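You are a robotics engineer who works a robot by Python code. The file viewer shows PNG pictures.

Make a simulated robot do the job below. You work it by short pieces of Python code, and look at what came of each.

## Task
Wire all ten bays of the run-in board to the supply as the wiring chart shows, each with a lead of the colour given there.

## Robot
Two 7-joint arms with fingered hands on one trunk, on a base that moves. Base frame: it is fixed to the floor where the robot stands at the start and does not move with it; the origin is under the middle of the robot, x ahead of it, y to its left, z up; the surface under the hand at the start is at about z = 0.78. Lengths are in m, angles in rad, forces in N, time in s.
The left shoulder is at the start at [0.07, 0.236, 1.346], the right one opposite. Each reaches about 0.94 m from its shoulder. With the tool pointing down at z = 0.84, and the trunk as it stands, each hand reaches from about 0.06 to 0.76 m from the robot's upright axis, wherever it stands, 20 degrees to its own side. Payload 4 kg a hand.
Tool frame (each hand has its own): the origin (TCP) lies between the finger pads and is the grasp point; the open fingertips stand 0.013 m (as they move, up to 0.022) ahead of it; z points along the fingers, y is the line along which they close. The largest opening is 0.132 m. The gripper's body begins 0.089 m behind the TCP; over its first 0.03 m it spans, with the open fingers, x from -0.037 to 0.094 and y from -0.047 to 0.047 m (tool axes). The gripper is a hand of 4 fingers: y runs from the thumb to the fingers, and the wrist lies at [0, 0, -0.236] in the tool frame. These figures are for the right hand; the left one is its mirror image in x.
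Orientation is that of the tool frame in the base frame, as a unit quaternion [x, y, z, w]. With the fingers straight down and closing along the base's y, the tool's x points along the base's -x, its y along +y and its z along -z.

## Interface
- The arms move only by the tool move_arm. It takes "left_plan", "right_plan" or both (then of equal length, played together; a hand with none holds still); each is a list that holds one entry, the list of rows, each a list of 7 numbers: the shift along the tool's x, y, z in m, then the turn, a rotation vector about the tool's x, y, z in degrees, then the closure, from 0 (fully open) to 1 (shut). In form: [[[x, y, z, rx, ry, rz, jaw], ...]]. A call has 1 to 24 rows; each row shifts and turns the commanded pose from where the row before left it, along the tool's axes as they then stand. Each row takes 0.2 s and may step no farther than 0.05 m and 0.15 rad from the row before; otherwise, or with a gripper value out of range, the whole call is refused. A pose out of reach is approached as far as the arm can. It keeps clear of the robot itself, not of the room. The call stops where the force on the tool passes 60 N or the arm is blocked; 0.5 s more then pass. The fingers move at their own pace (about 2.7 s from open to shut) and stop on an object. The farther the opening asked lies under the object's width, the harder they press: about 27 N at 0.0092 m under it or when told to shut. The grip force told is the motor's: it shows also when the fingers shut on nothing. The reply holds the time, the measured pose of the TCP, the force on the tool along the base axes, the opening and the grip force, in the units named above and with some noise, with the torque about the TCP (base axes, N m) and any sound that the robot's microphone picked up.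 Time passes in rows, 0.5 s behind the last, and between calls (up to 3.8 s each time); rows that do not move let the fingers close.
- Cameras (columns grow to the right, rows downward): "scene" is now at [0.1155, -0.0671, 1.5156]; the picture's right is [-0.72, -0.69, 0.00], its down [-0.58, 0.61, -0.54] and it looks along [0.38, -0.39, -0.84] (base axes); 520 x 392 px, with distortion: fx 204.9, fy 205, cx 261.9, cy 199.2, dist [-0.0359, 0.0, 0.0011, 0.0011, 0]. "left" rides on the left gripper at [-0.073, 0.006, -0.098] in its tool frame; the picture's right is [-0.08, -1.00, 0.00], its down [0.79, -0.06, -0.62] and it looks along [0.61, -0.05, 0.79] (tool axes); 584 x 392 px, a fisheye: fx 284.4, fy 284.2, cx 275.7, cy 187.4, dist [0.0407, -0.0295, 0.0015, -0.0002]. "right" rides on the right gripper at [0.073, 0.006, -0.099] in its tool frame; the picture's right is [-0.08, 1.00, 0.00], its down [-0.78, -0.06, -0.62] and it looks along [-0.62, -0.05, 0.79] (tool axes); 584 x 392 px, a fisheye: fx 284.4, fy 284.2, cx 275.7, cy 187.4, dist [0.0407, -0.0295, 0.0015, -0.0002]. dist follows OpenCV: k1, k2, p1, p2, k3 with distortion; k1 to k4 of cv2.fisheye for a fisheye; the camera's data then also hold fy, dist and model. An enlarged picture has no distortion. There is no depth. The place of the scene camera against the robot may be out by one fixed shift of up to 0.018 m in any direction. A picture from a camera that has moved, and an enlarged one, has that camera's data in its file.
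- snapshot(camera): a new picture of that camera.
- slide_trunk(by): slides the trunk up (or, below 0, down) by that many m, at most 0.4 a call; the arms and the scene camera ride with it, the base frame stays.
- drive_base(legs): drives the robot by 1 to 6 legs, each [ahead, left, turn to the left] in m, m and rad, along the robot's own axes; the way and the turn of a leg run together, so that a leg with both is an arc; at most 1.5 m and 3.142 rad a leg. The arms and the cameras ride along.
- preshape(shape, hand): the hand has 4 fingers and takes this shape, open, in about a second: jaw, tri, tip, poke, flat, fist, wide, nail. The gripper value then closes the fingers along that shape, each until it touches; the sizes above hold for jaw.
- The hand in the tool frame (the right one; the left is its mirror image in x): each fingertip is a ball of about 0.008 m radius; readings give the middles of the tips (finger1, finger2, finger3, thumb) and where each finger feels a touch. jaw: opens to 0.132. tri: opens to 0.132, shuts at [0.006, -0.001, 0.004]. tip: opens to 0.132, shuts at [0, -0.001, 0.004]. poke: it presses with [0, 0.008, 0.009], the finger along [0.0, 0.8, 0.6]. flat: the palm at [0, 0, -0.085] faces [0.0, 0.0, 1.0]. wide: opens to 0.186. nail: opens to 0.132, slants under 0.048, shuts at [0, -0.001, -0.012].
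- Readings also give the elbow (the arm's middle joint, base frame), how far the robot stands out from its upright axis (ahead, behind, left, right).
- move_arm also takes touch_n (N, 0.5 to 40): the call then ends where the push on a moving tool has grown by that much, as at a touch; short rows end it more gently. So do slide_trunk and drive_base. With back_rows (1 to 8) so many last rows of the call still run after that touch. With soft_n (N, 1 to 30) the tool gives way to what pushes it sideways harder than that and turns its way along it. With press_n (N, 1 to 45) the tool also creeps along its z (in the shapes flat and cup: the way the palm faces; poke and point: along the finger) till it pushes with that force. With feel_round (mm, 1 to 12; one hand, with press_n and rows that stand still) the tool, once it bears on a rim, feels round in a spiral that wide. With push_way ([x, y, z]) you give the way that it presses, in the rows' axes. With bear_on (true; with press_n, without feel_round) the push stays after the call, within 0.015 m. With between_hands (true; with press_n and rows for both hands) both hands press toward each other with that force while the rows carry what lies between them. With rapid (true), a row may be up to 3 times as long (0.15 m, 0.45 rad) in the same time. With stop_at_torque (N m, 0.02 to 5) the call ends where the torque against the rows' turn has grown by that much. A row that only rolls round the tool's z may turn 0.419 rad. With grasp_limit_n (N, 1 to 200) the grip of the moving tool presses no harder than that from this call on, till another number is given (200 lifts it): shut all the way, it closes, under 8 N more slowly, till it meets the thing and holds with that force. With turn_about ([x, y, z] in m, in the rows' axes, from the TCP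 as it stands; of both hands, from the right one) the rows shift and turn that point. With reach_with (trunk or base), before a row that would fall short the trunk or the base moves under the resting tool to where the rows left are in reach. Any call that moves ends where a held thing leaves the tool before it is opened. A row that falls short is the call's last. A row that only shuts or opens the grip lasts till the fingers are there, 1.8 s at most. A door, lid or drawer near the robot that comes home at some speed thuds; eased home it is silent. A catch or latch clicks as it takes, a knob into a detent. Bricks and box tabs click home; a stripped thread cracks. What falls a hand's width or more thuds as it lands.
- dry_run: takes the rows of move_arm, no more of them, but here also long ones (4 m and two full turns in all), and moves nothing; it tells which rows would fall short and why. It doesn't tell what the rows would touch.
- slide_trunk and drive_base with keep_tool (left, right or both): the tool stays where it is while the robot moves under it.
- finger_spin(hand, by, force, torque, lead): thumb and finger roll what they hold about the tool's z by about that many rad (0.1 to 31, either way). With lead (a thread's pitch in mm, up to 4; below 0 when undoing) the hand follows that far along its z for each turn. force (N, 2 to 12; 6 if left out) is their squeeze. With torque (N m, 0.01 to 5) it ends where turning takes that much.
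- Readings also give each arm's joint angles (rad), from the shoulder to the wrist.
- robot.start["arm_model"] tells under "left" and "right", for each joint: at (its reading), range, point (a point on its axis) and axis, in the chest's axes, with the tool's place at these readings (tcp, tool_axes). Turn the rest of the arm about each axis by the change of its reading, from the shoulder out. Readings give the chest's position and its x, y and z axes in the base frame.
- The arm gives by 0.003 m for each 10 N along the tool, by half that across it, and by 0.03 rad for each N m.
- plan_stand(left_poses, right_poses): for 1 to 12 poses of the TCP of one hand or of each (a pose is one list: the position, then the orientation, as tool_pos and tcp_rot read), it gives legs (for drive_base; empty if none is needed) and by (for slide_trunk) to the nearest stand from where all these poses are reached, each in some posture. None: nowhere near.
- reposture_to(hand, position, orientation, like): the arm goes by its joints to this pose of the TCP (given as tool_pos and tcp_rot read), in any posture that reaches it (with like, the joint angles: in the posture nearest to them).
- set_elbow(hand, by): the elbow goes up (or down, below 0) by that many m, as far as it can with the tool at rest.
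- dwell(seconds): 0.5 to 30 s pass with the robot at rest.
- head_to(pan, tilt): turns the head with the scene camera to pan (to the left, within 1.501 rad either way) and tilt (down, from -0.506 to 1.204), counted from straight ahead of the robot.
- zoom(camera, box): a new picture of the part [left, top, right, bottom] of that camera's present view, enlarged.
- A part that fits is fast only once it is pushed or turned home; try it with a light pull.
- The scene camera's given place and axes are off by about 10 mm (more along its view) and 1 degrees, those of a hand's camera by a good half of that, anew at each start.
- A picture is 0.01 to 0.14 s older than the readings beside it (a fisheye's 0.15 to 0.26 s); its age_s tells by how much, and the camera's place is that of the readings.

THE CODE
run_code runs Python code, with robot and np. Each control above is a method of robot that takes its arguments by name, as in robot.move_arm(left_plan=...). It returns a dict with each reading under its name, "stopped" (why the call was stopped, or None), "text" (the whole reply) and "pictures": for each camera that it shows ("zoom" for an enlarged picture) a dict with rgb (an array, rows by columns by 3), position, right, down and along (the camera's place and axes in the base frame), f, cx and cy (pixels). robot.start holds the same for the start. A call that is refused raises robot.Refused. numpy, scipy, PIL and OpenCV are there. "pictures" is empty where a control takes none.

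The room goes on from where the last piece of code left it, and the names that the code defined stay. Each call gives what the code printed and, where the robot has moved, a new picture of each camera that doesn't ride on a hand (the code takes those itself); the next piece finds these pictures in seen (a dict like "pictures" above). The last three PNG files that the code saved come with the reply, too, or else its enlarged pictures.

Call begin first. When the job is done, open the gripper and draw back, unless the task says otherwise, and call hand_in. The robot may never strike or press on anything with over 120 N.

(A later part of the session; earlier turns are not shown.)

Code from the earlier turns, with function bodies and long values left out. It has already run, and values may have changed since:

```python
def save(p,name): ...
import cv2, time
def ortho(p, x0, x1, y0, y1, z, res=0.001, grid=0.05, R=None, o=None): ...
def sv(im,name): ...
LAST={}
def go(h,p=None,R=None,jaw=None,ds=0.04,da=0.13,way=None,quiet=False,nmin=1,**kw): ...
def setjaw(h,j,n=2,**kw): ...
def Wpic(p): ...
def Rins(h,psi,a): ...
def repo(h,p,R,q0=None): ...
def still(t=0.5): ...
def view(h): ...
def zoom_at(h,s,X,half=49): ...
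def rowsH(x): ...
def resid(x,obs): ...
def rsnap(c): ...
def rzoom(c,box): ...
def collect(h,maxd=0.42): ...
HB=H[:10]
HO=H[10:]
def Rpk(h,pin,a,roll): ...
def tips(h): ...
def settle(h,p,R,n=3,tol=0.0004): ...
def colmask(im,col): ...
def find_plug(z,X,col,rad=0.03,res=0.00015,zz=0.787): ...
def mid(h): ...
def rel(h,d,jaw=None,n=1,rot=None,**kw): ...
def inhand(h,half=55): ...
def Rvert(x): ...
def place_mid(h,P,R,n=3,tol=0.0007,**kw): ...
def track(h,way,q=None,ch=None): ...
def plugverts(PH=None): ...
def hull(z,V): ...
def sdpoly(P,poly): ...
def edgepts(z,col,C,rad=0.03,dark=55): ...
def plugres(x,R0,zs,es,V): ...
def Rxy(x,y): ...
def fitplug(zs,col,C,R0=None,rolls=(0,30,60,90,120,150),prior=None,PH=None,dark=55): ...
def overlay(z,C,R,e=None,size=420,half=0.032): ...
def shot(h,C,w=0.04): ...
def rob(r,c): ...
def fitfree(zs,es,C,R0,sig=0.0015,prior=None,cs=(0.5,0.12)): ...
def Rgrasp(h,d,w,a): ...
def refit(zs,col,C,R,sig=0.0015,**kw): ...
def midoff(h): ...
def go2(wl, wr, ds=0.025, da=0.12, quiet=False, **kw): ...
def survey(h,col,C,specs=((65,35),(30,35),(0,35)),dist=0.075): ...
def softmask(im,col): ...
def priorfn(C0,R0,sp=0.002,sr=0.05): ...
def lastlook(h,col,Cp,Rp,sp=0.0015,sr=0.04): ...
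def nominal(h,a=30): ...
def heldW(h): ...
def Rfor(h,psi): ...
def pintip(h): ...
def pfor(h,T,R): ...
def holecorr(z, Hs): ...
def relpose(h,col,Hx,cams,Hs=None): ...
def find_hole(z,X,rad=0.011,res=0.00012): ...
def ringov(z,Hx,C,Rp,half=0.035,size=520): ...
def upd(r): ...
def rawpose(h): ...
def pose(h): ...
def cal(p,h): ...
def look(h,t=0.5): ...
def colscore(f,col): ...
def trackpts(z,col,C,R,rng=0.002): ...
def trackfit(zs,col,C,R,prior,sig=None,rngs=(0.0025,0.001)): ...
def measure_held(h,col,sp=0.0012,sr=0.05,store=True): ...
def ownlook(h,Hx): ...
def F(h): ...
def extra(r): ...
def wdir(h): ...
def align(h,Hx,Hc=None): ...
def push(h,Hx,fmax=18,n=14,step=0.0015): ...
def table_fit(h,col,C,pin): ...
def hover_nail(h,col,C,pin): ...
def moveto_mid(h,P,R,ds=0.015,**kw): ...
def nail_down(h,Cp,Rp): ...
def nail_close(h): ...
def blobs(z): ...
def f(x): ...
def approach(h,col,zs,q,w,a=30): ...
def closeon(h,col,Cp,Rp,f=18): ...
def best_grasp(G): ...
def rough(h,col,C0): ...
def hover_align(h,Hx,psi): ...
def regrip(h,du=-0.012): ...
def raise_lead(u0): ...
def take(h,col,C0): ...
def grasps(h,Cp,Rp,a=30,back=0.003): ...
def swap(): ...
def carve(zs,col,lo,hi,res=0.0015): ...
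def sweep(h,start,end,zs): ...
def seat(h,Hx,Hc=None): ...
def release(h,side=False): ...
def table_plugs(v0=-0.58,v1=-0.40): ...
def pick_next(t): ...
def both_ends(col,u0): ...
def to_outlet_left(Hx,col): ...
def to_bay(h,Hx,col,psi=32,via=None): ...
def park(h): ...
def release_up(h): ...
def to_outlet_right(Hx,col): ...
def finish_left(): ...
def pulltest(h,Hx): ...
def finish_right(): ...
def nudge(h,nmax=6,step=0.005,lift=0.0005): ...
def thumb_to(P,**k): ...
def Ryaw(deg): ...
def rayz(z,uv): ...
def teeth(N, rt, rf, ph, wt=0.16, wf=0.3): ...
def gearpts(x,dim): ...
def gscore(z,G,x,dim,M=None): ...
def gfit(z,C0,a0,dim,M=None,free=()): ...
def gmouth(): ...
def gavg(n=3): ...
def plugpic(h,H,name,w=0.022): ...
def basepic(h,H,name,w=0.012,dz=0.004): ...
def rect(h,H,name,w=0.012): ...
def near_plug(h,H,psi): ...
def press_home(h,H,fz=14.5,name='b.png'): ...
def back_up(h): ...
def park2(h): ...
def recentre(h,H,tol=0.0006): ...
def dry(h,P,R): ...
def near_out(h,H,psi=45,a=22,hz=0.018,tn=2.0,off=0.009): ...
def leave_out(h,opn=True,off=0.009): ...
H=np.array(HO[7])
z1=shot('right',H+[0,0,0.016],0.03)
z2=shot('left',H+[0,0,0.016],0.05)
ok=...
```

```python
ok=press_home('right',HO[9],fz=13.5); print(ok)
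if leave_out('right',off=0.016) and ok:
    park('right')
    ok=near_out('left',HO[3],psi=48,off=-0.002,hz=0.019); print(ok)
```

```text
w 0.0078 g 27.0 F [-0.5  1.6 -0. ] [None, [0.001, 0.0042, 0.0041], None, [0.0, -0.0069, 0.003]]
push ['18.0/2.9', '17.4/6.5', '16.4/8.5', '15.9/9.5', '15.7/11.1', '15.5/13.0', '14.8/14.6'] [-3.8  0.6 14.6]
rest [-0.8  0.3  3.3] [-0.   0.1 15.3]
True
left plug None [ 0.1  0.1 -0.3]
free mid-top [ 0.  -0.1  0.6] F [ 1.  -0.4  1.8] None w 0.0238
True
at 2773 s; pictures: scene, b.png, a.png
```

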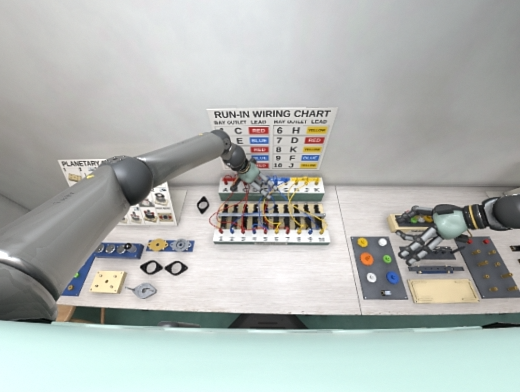

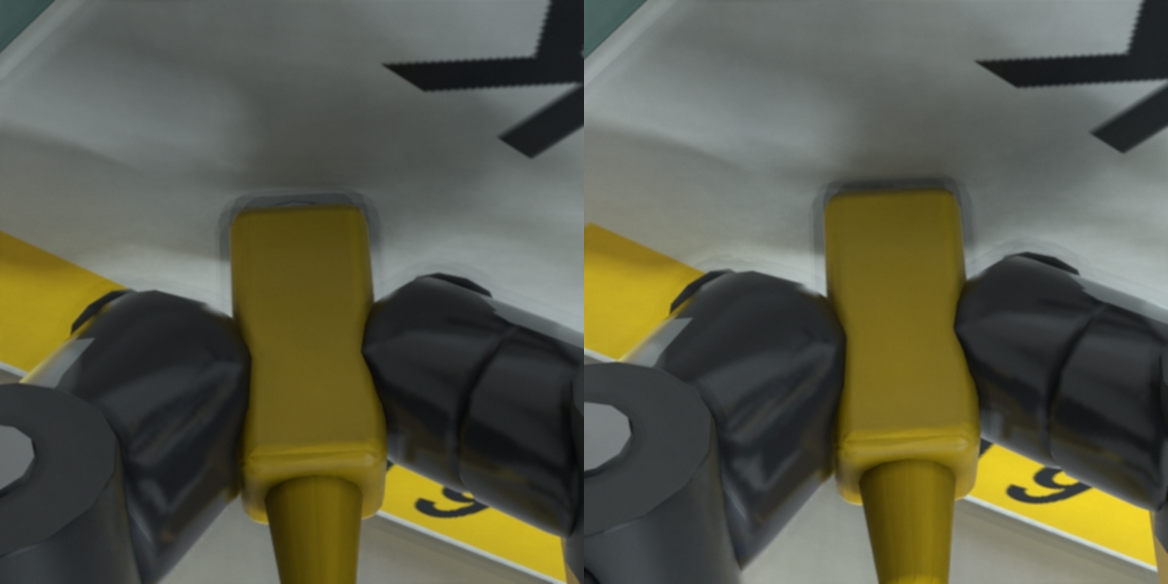

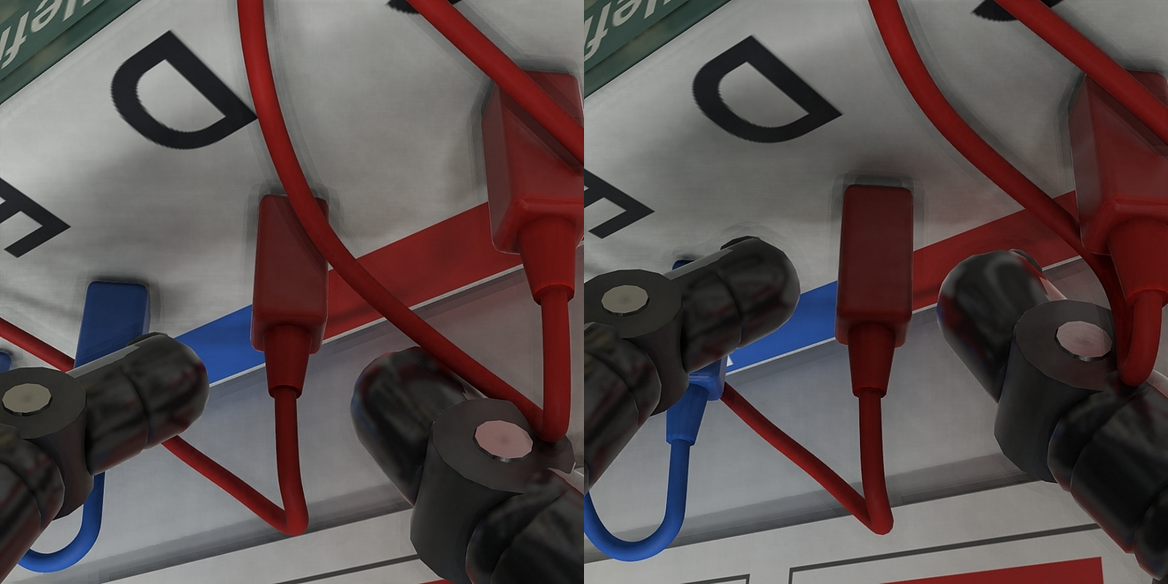

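```python
ok=press_home('left',HO[3],fz=14.5); print(ok)
if leave_out('left',off=-0.002) and ok:
    save(shot('left',np.array(HO[2])+[0,0,0.02],0.07),'c.png')
    ok=near_out('left',HO[2],psi=44,a=20,off=-0.003,hz=0.019); print(ok)
```

```text
w 0.0057 g 27.4 F [ 1.   0.5 -0.6] [None, [0.0006, 0.0075, 0.0049], None, [0.0, -0.0049, 0.004]]
push ['19.5/4.4', '18.7/9.5', '18.3/11.4', '18.6/12.8', '18.4/14.9'] [ 0.   1.8 14.9]
rest [-0.5  1.2  3.2] [ 0.6 -1.  19.5]
True
left plug None [-0.2 -0.   0.1]
stopped mid-top [1.9 0.7 0.7] F [0.7 0.5 1.6] None w 0.0224
False
at 2802 s; pictures: scene, b.png, c.png, a.png
```

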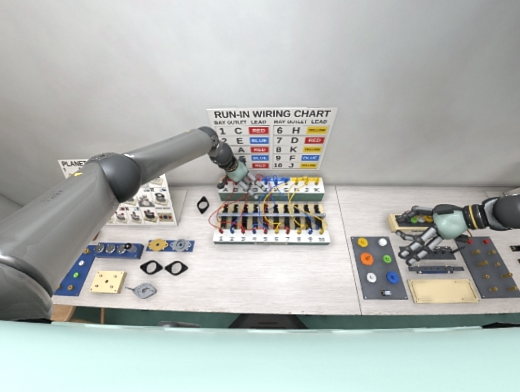

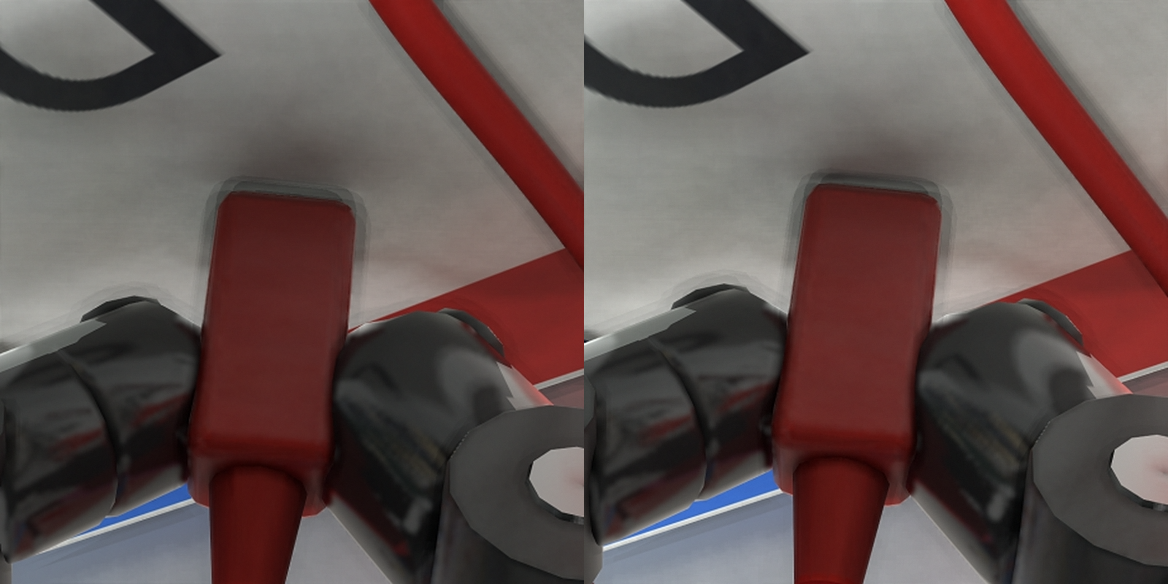

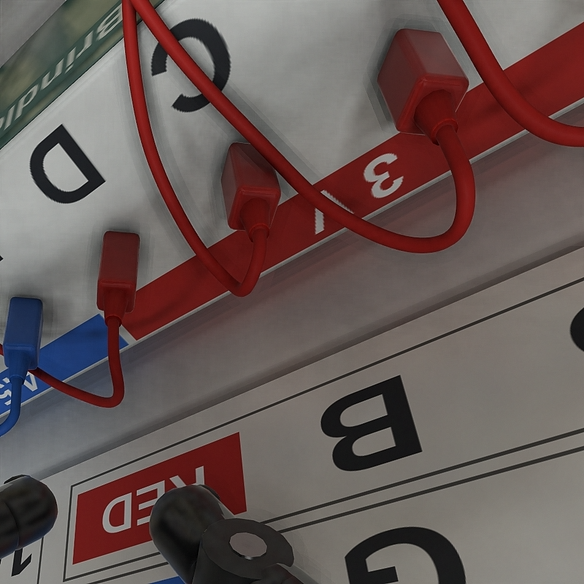

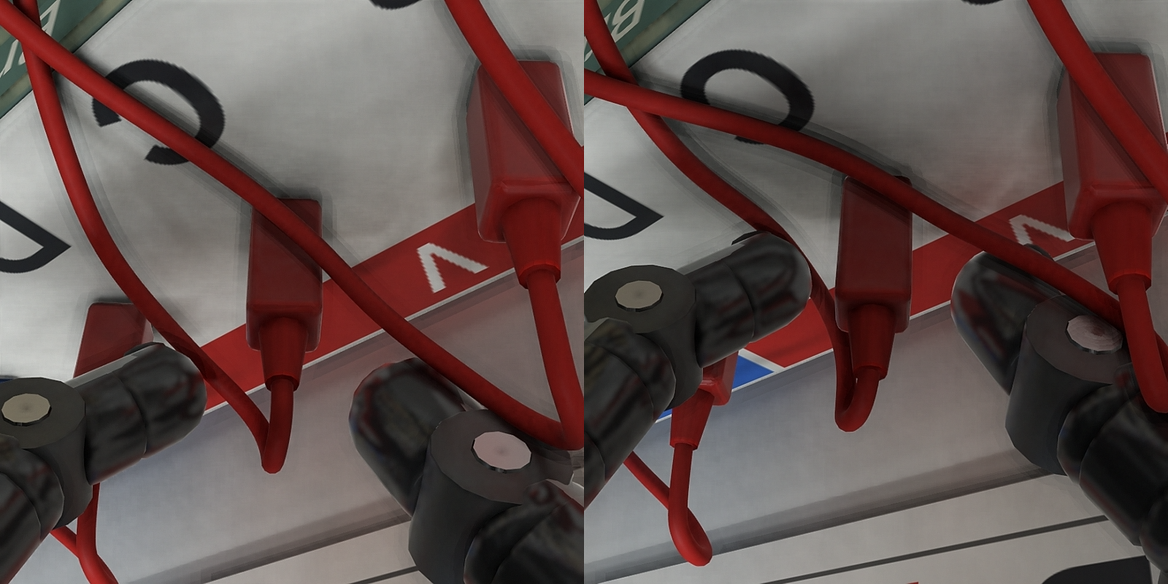

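```python
if leave_out('left',opn=False,off=-0.003):
    save(shot('left',np.array(HO[1])+[0,0,0.02],0.07),'c.png')
    ok=near_out('left',HO[1],psi=44,a=20,off=-0.001,hz=0.019); print(ok)
```

```text
left plug None [-0.2  0.  -0.5]
free mid-top [-0.8 -0.7  0.3] F [0.3 0.  1. ] None w 0.0213
True
at 2817 s; pictures: scene, c.png, a.png
```

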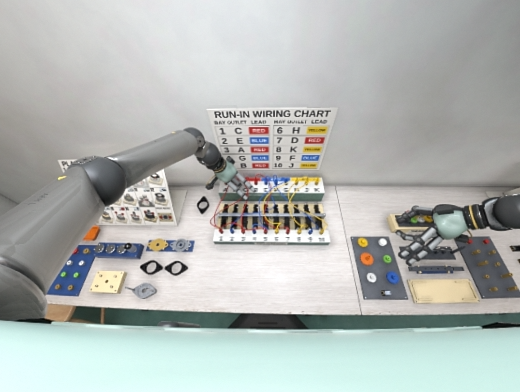

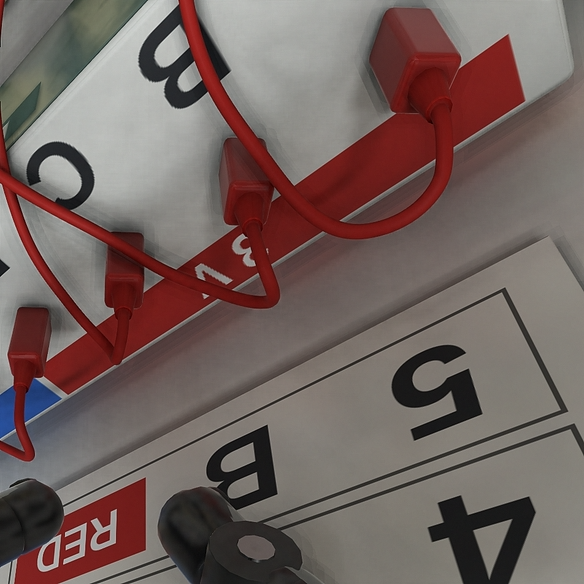

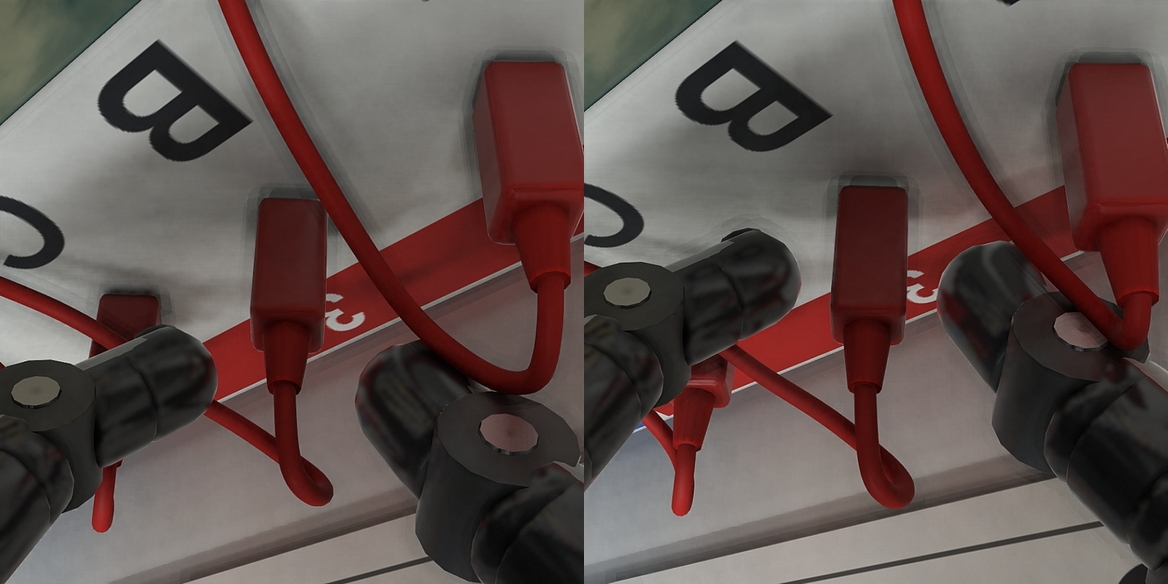

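```python
ok=press_home('left',HO[1],fz=14.5); print(ok)
if leave_out('left',off=-0.001) and ok:
    ok=near_out('left',HO[0],psi=45,a=24,off=0.018,hz=0.018); print(ok)
```

```text
w 0.0065 g 27.4 F [ 1.  -0.1  0.1] [None, [-0.0002, 0.0066, 0.0051], None, [0.0006, -0.0061, 0.0032]]
push ['17.5/3.7', '17.7/9.2', '17.7/9.3', '17.0/10.8', '16.8/13.2', '16.6/15.4'] [-0.   2.  15.4]
rest [2.  0.7 3.9] [-0.2 -0.8 17.7]
True
left plug None [ 0.1  0.1 -0.3]
free mid-top [-1.4 -0.2  0.4] F [0.3 0.3 0.3] None w 0.0235
True
at 2847 s; pictures: scene, b.png, a.png
```

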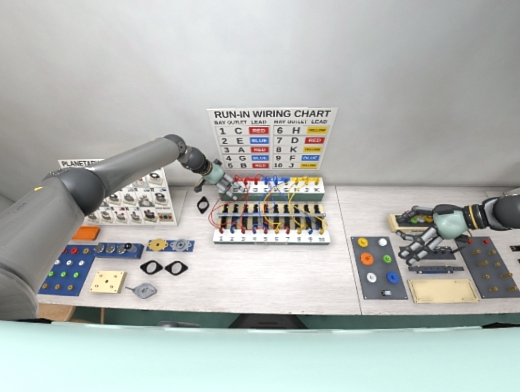

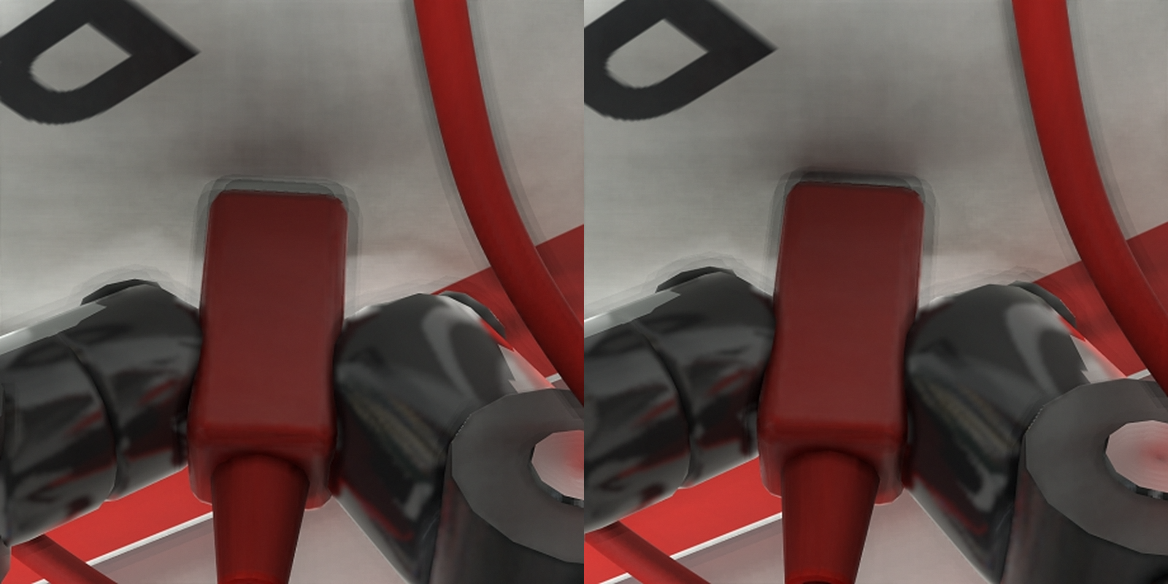

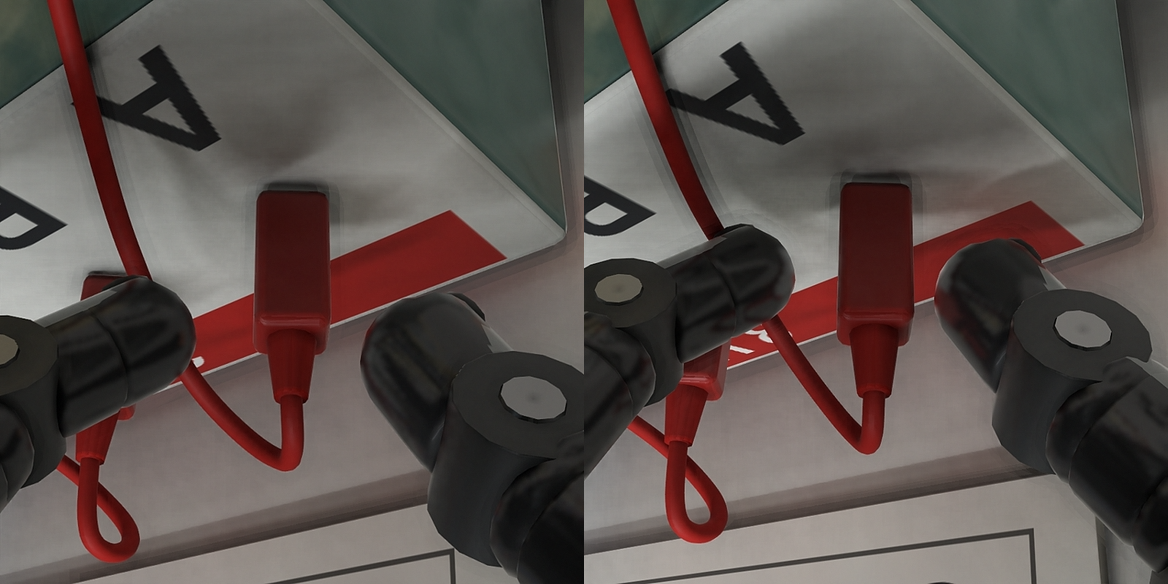

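```python
look('left'); rel('left',[0.0009,0.0007,0],n=2)
ok=press_home('left',HO[0],fz=14.5,name='c.png'); print(ok)
if leave_out('left',off=0.018):
    r=go('left',way=[([0.78,-0.05,1.02],Rins('left',45,30),0.5),([0.62,-0.14,0.97],Rins('left',70,45),0.0)],ds=0.03,quiet=True)
    r=go('right',way=[([0.60,-0.52,1.0],Rins('right',45,35),0.5),([0.62,-0.42,0.96],Rins('right',70,45),0.0)],ds=0.03,quiet=True)
    r=go2([([0.63,-0.14,0.915],Rins('left',70,50),0.0)],[([0.63,-0.42,0.915],Rins('right',70,50),0.0)],ds=0.015,quiet=True); look('left'); look('right')
    O=[rect('left' if i<5 else 'right',np.array(HO[i]),'ABCDEFGHJK'[i]) for i in range(10)]
    sv(np.vstack([np.hstack(O[:5]),np.hstack(O[5:])]),'b.png')
    r=go2([([0.585,-0.14,0.90],Rins('left',70,50),0.0),([0.585,-0.13,0.85],Rins('left',70,50),0.0)],[([0.585,-0.42,0.90],Rins('right',70,50),0.0),([0.585,-0.43,0.85],Rins('right',70,50),0.0)],ds=0.015,quiet=True); look('left'); look('right')
    B=[rect('left' if i<5 else 'right',np.array(HB[i]),str(i+1)) for i in range(10)]
    sv(np.vstack([np.hstack(B[:5]),np.hstack(B[5:])]),'a.png')
```

```text
w 0.0076 g 27.6 F [-0.7 -0.6 -0.3] [None, [-0.0006, 0.0054, 0.0055], None, [-0.0003, -0.0074, 0.0031]]
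push ['16.7/4.4', '16.6/8.3', '15.9/9.4', '16.4/11.0', '16.3/12.1', '15.8/14.1', '15.9/16.3'] [-3.4 -0.6 16.3]
rest [-2.1 -0.7  3.6] [ 1.3 -0.  16.6]
True
left plug None [ 0.2 -0.  -0. ]
at 2881 s; pictures: scene, c.png, b.png, a.png
```

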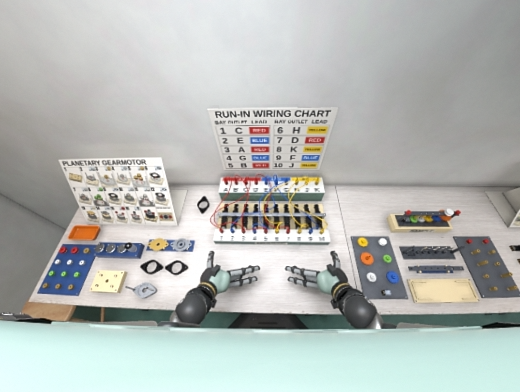

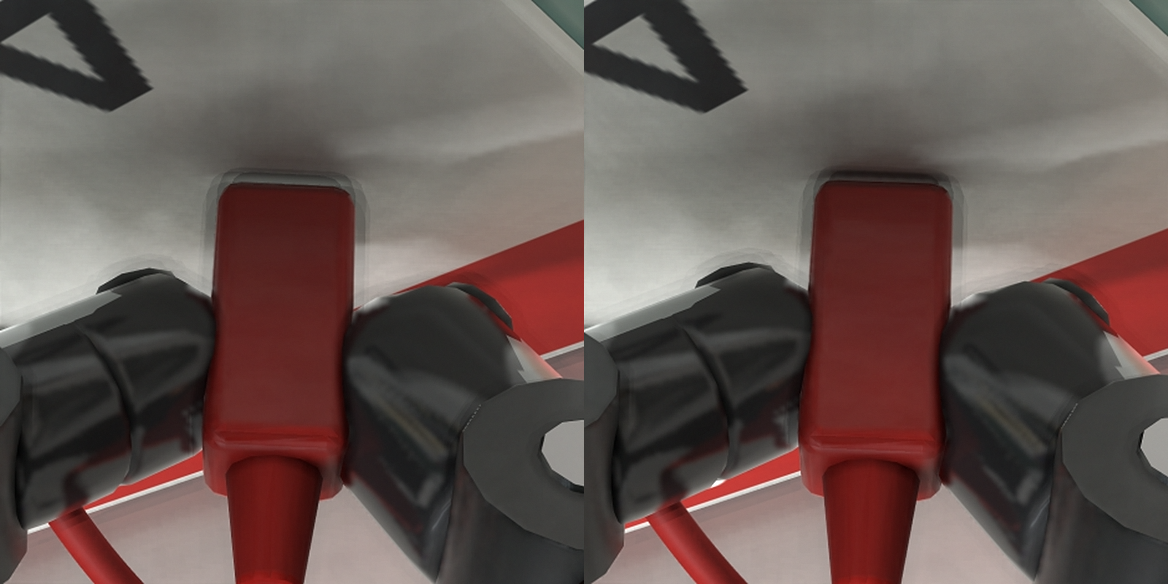

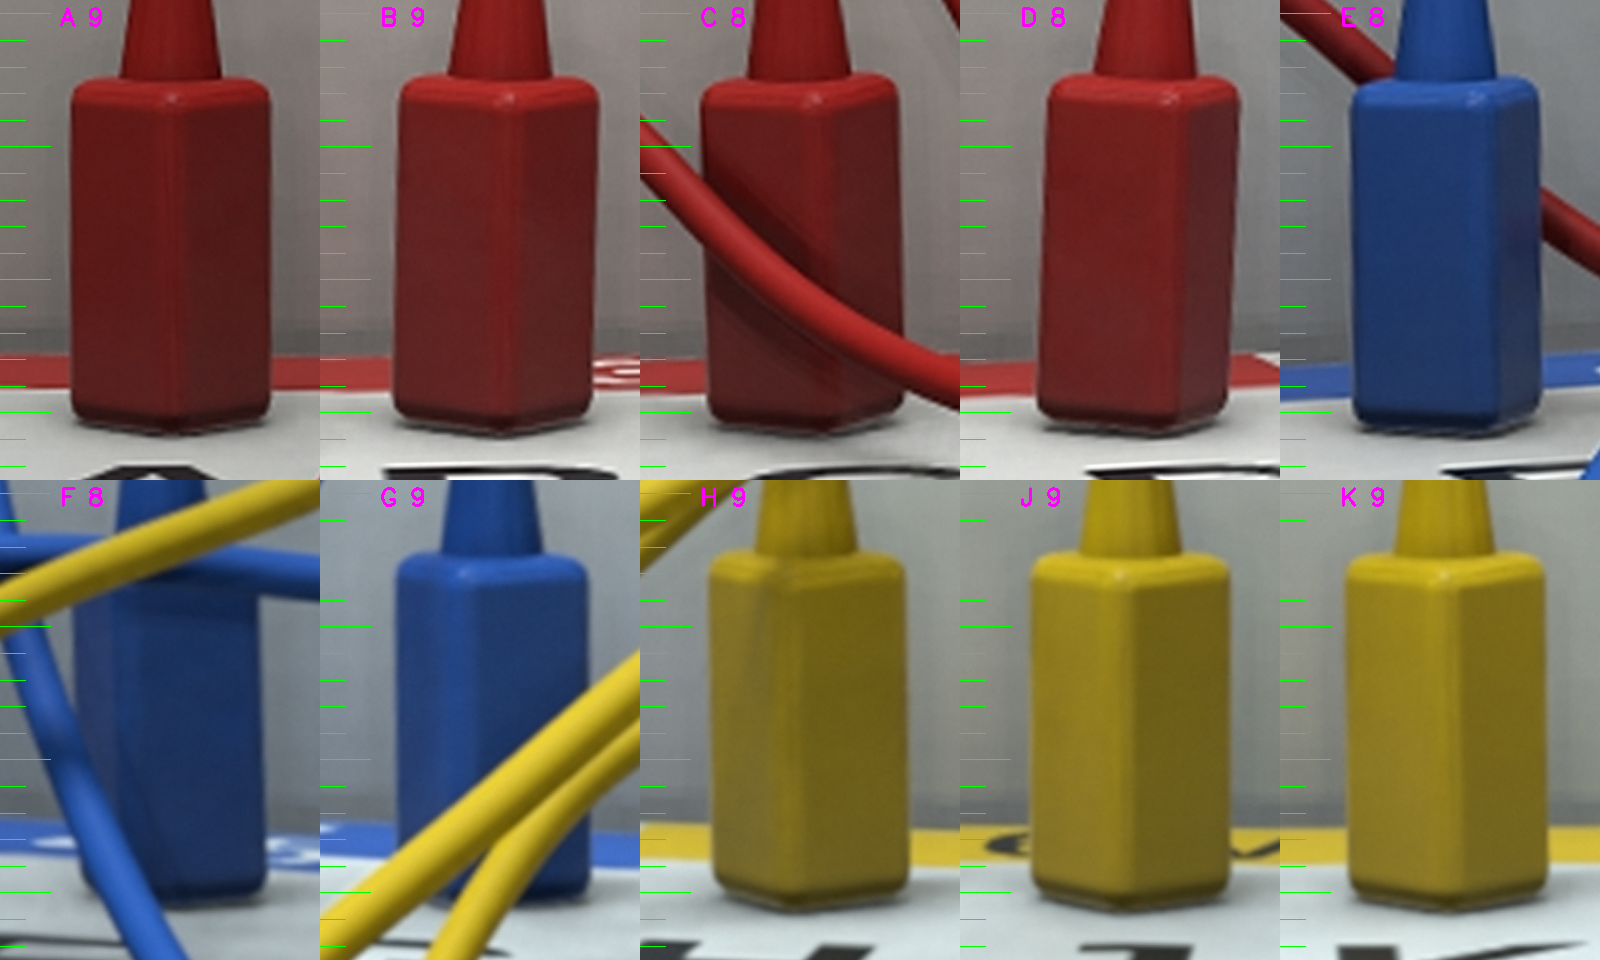

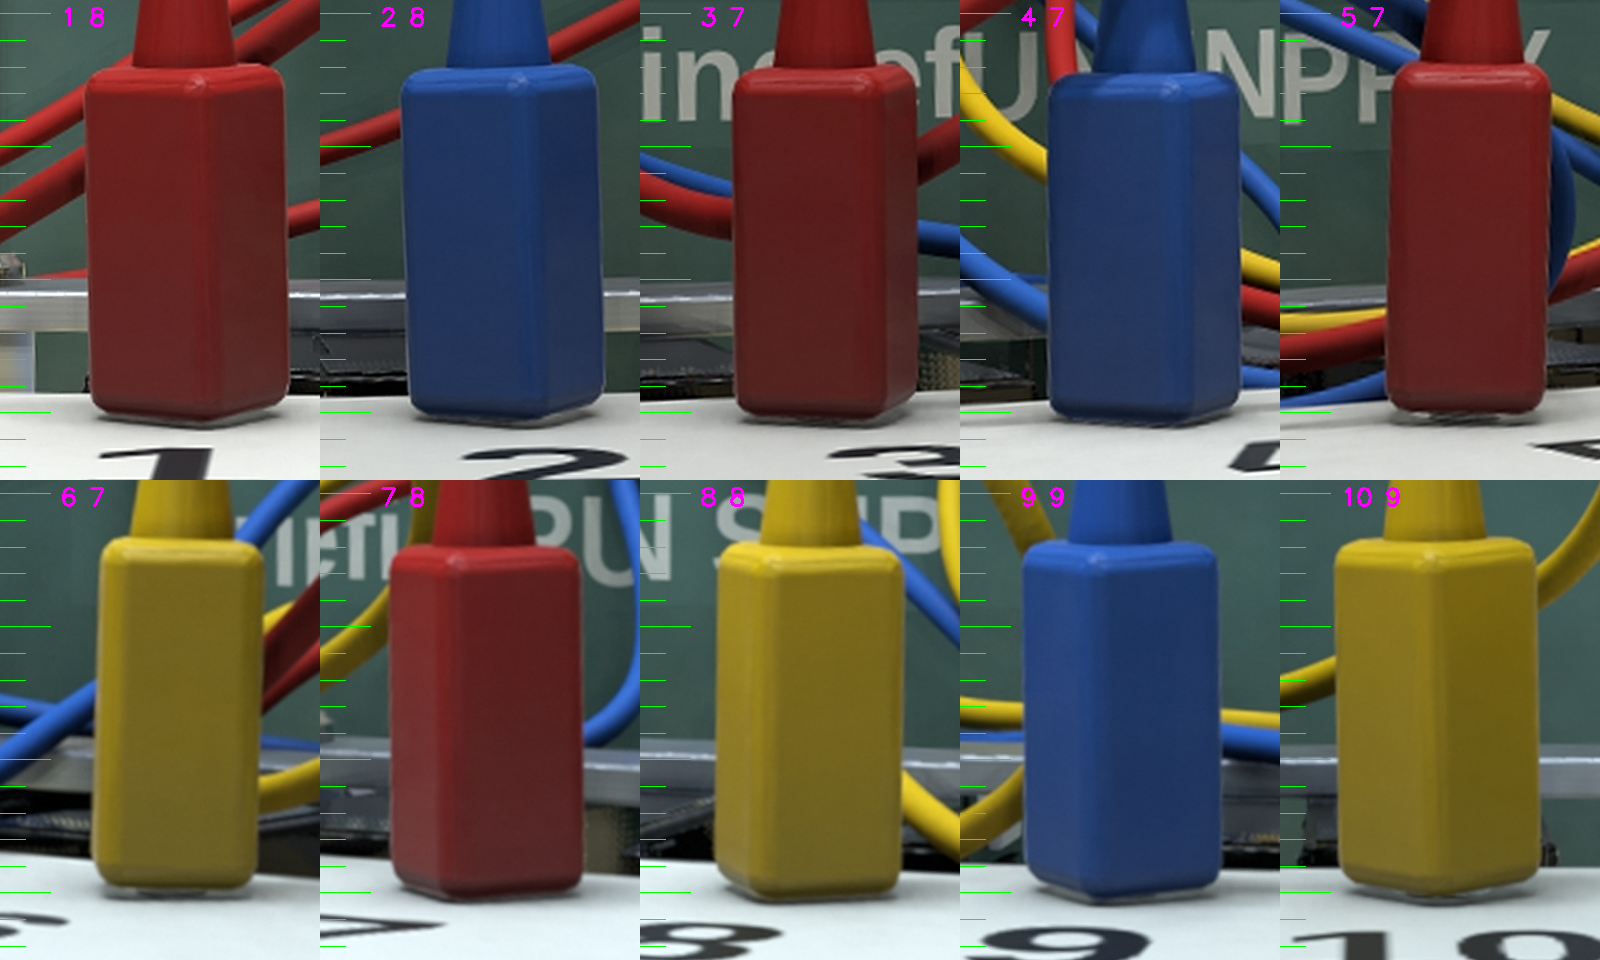

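```python
r=go2([([0.57,-0.10,0.97],Rins('left',45,35),0.0),([0.55,0.14,1.08],Rins('left',15,35),0.0)],[([0.57,-0.48,0.97],Rins('right',45,35),0.0),([0.55,-0.66,1.08],Rins('right',15,35),0.0)],ds=0.03,quiet=True); print(r['stopped'])
r=robot.dwell(seconds=3); print(r['text'][:400])
a=rzoom('scene',[200,100,345,180])['rgb']; sv(a,'a.png')
b1=rzoom('scene',[205,168,280,250])['rgb']; b2=rzoom('scene',[262,168,337,250])['rgb']
sv(cv2.resize(np.hstack([b1,b2]),None,fx=1.6,fy=1.6,interpolation=cv2.INTER_CUBIC),'b.png')
c1=rzoom('scene',[25,150,225,310])['rgb']; c2=rzoom('scene',[335,170,520,320])['rgb']
sv(np.hstack([c1,c2]),'c.png')
```

```text
None
time_s: 2888.2
left_tool_pos: [0.5652, 0.0066, 1.0769]
left_tcp_rot: [0.682, -0.667, 0.215, 0.21]
left_wrist_force: [-0.2, -0.4, -0.3]
left_mean force: [0.01, 0.09, -0.07]
left_ft_torque: [0.02, 0.0, 0.0]
left_width: 0.1319
left_finger_force: 0.0
left_shape: tip
left_fingertips: [[-0.0223, 0.1034, -0.0121], [-0.001, 0.0738, 0.0048], [0.0229, 0.1024, -0.0118], [0.0003, -0.0758, 0.0039]]
left_joint 
at 2888 s; pictures: scene, a.png, b.png, c.png
```

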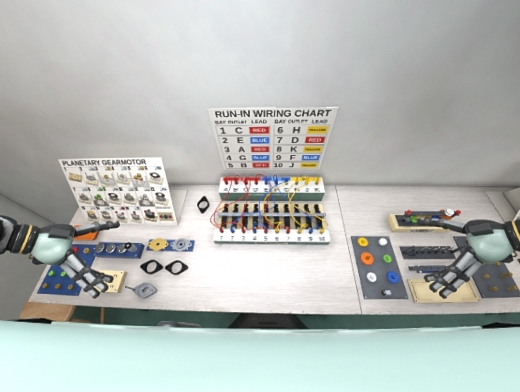

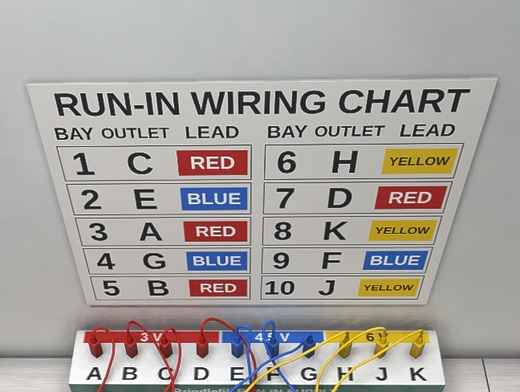

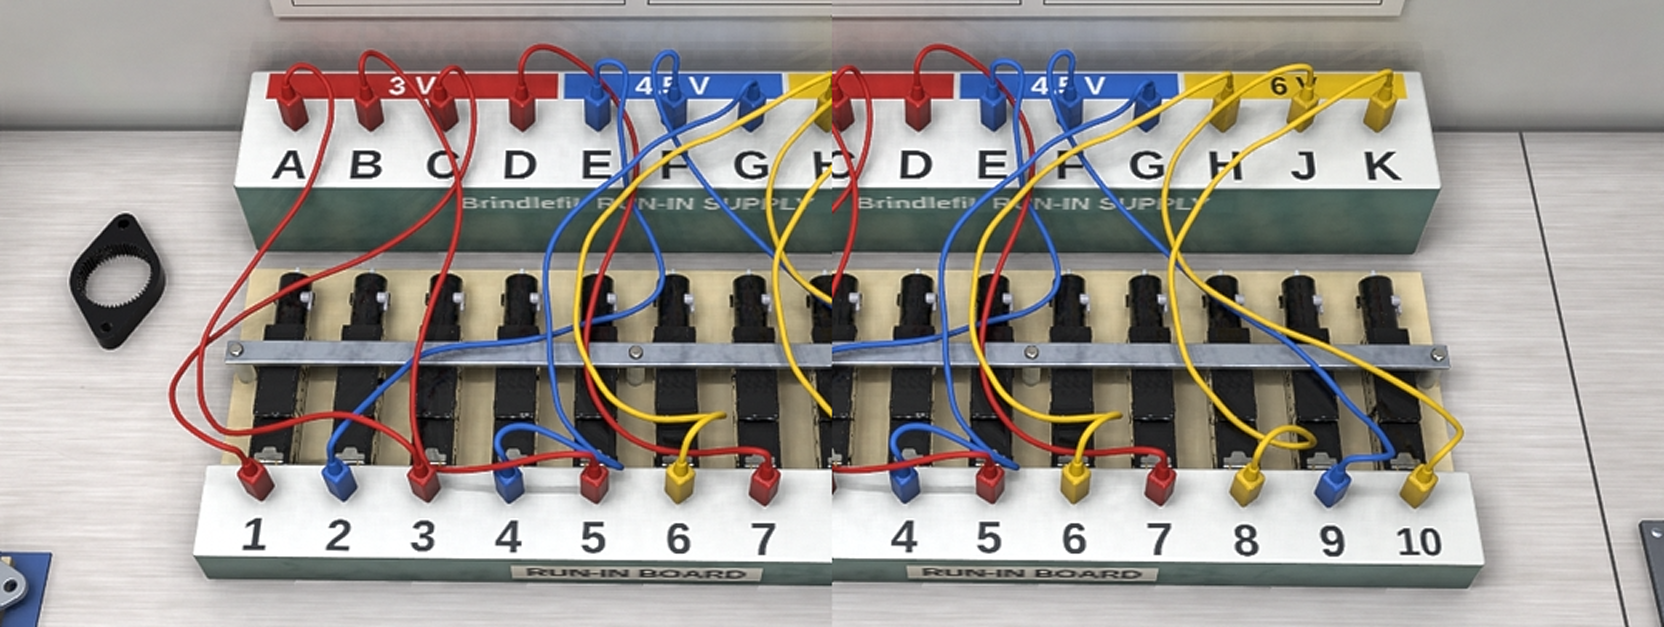

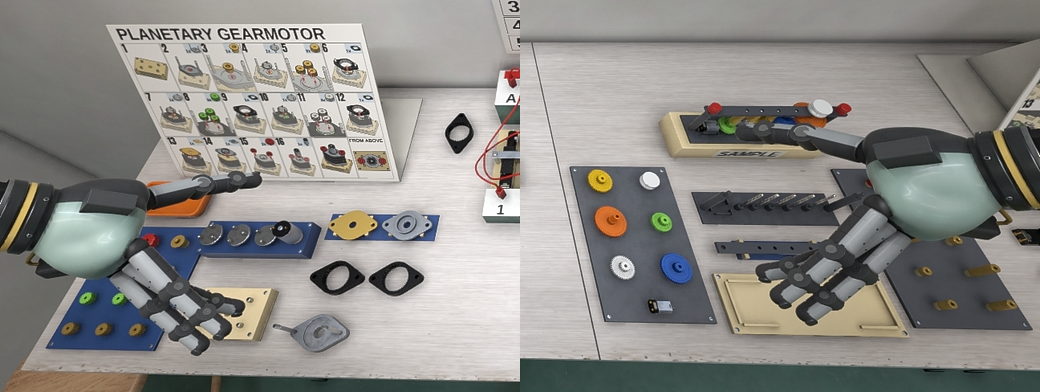

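```python
s0=cal(Wpic(robot.start['pictures']['scene']),'scene'); s1=rsnap('scene')
a=ortho(s0,0.40,1.0,-1.15,0.55,0.785,0.0012,0.1); b=ortho(s1,0.40,1.0,-1.15,0.55,0.785,0.0012,0.1)
sv(np.vstack([a,b]),'a.png')
```

```text
at 2888 s; pictures: a.png
```

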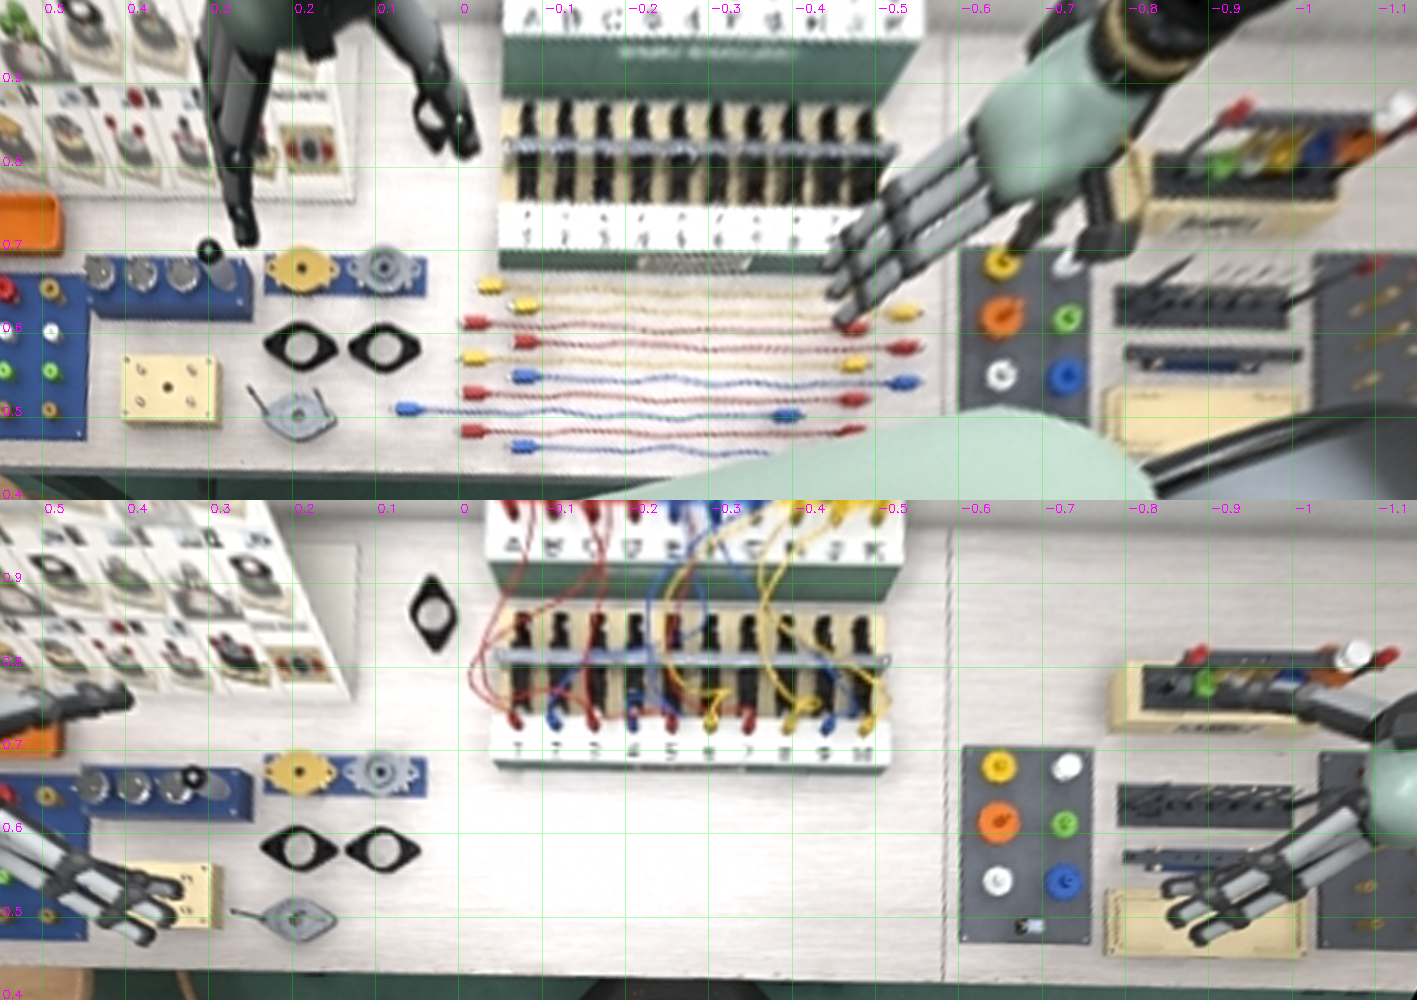

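Request:
hand_in()

```text
Handed in.
```

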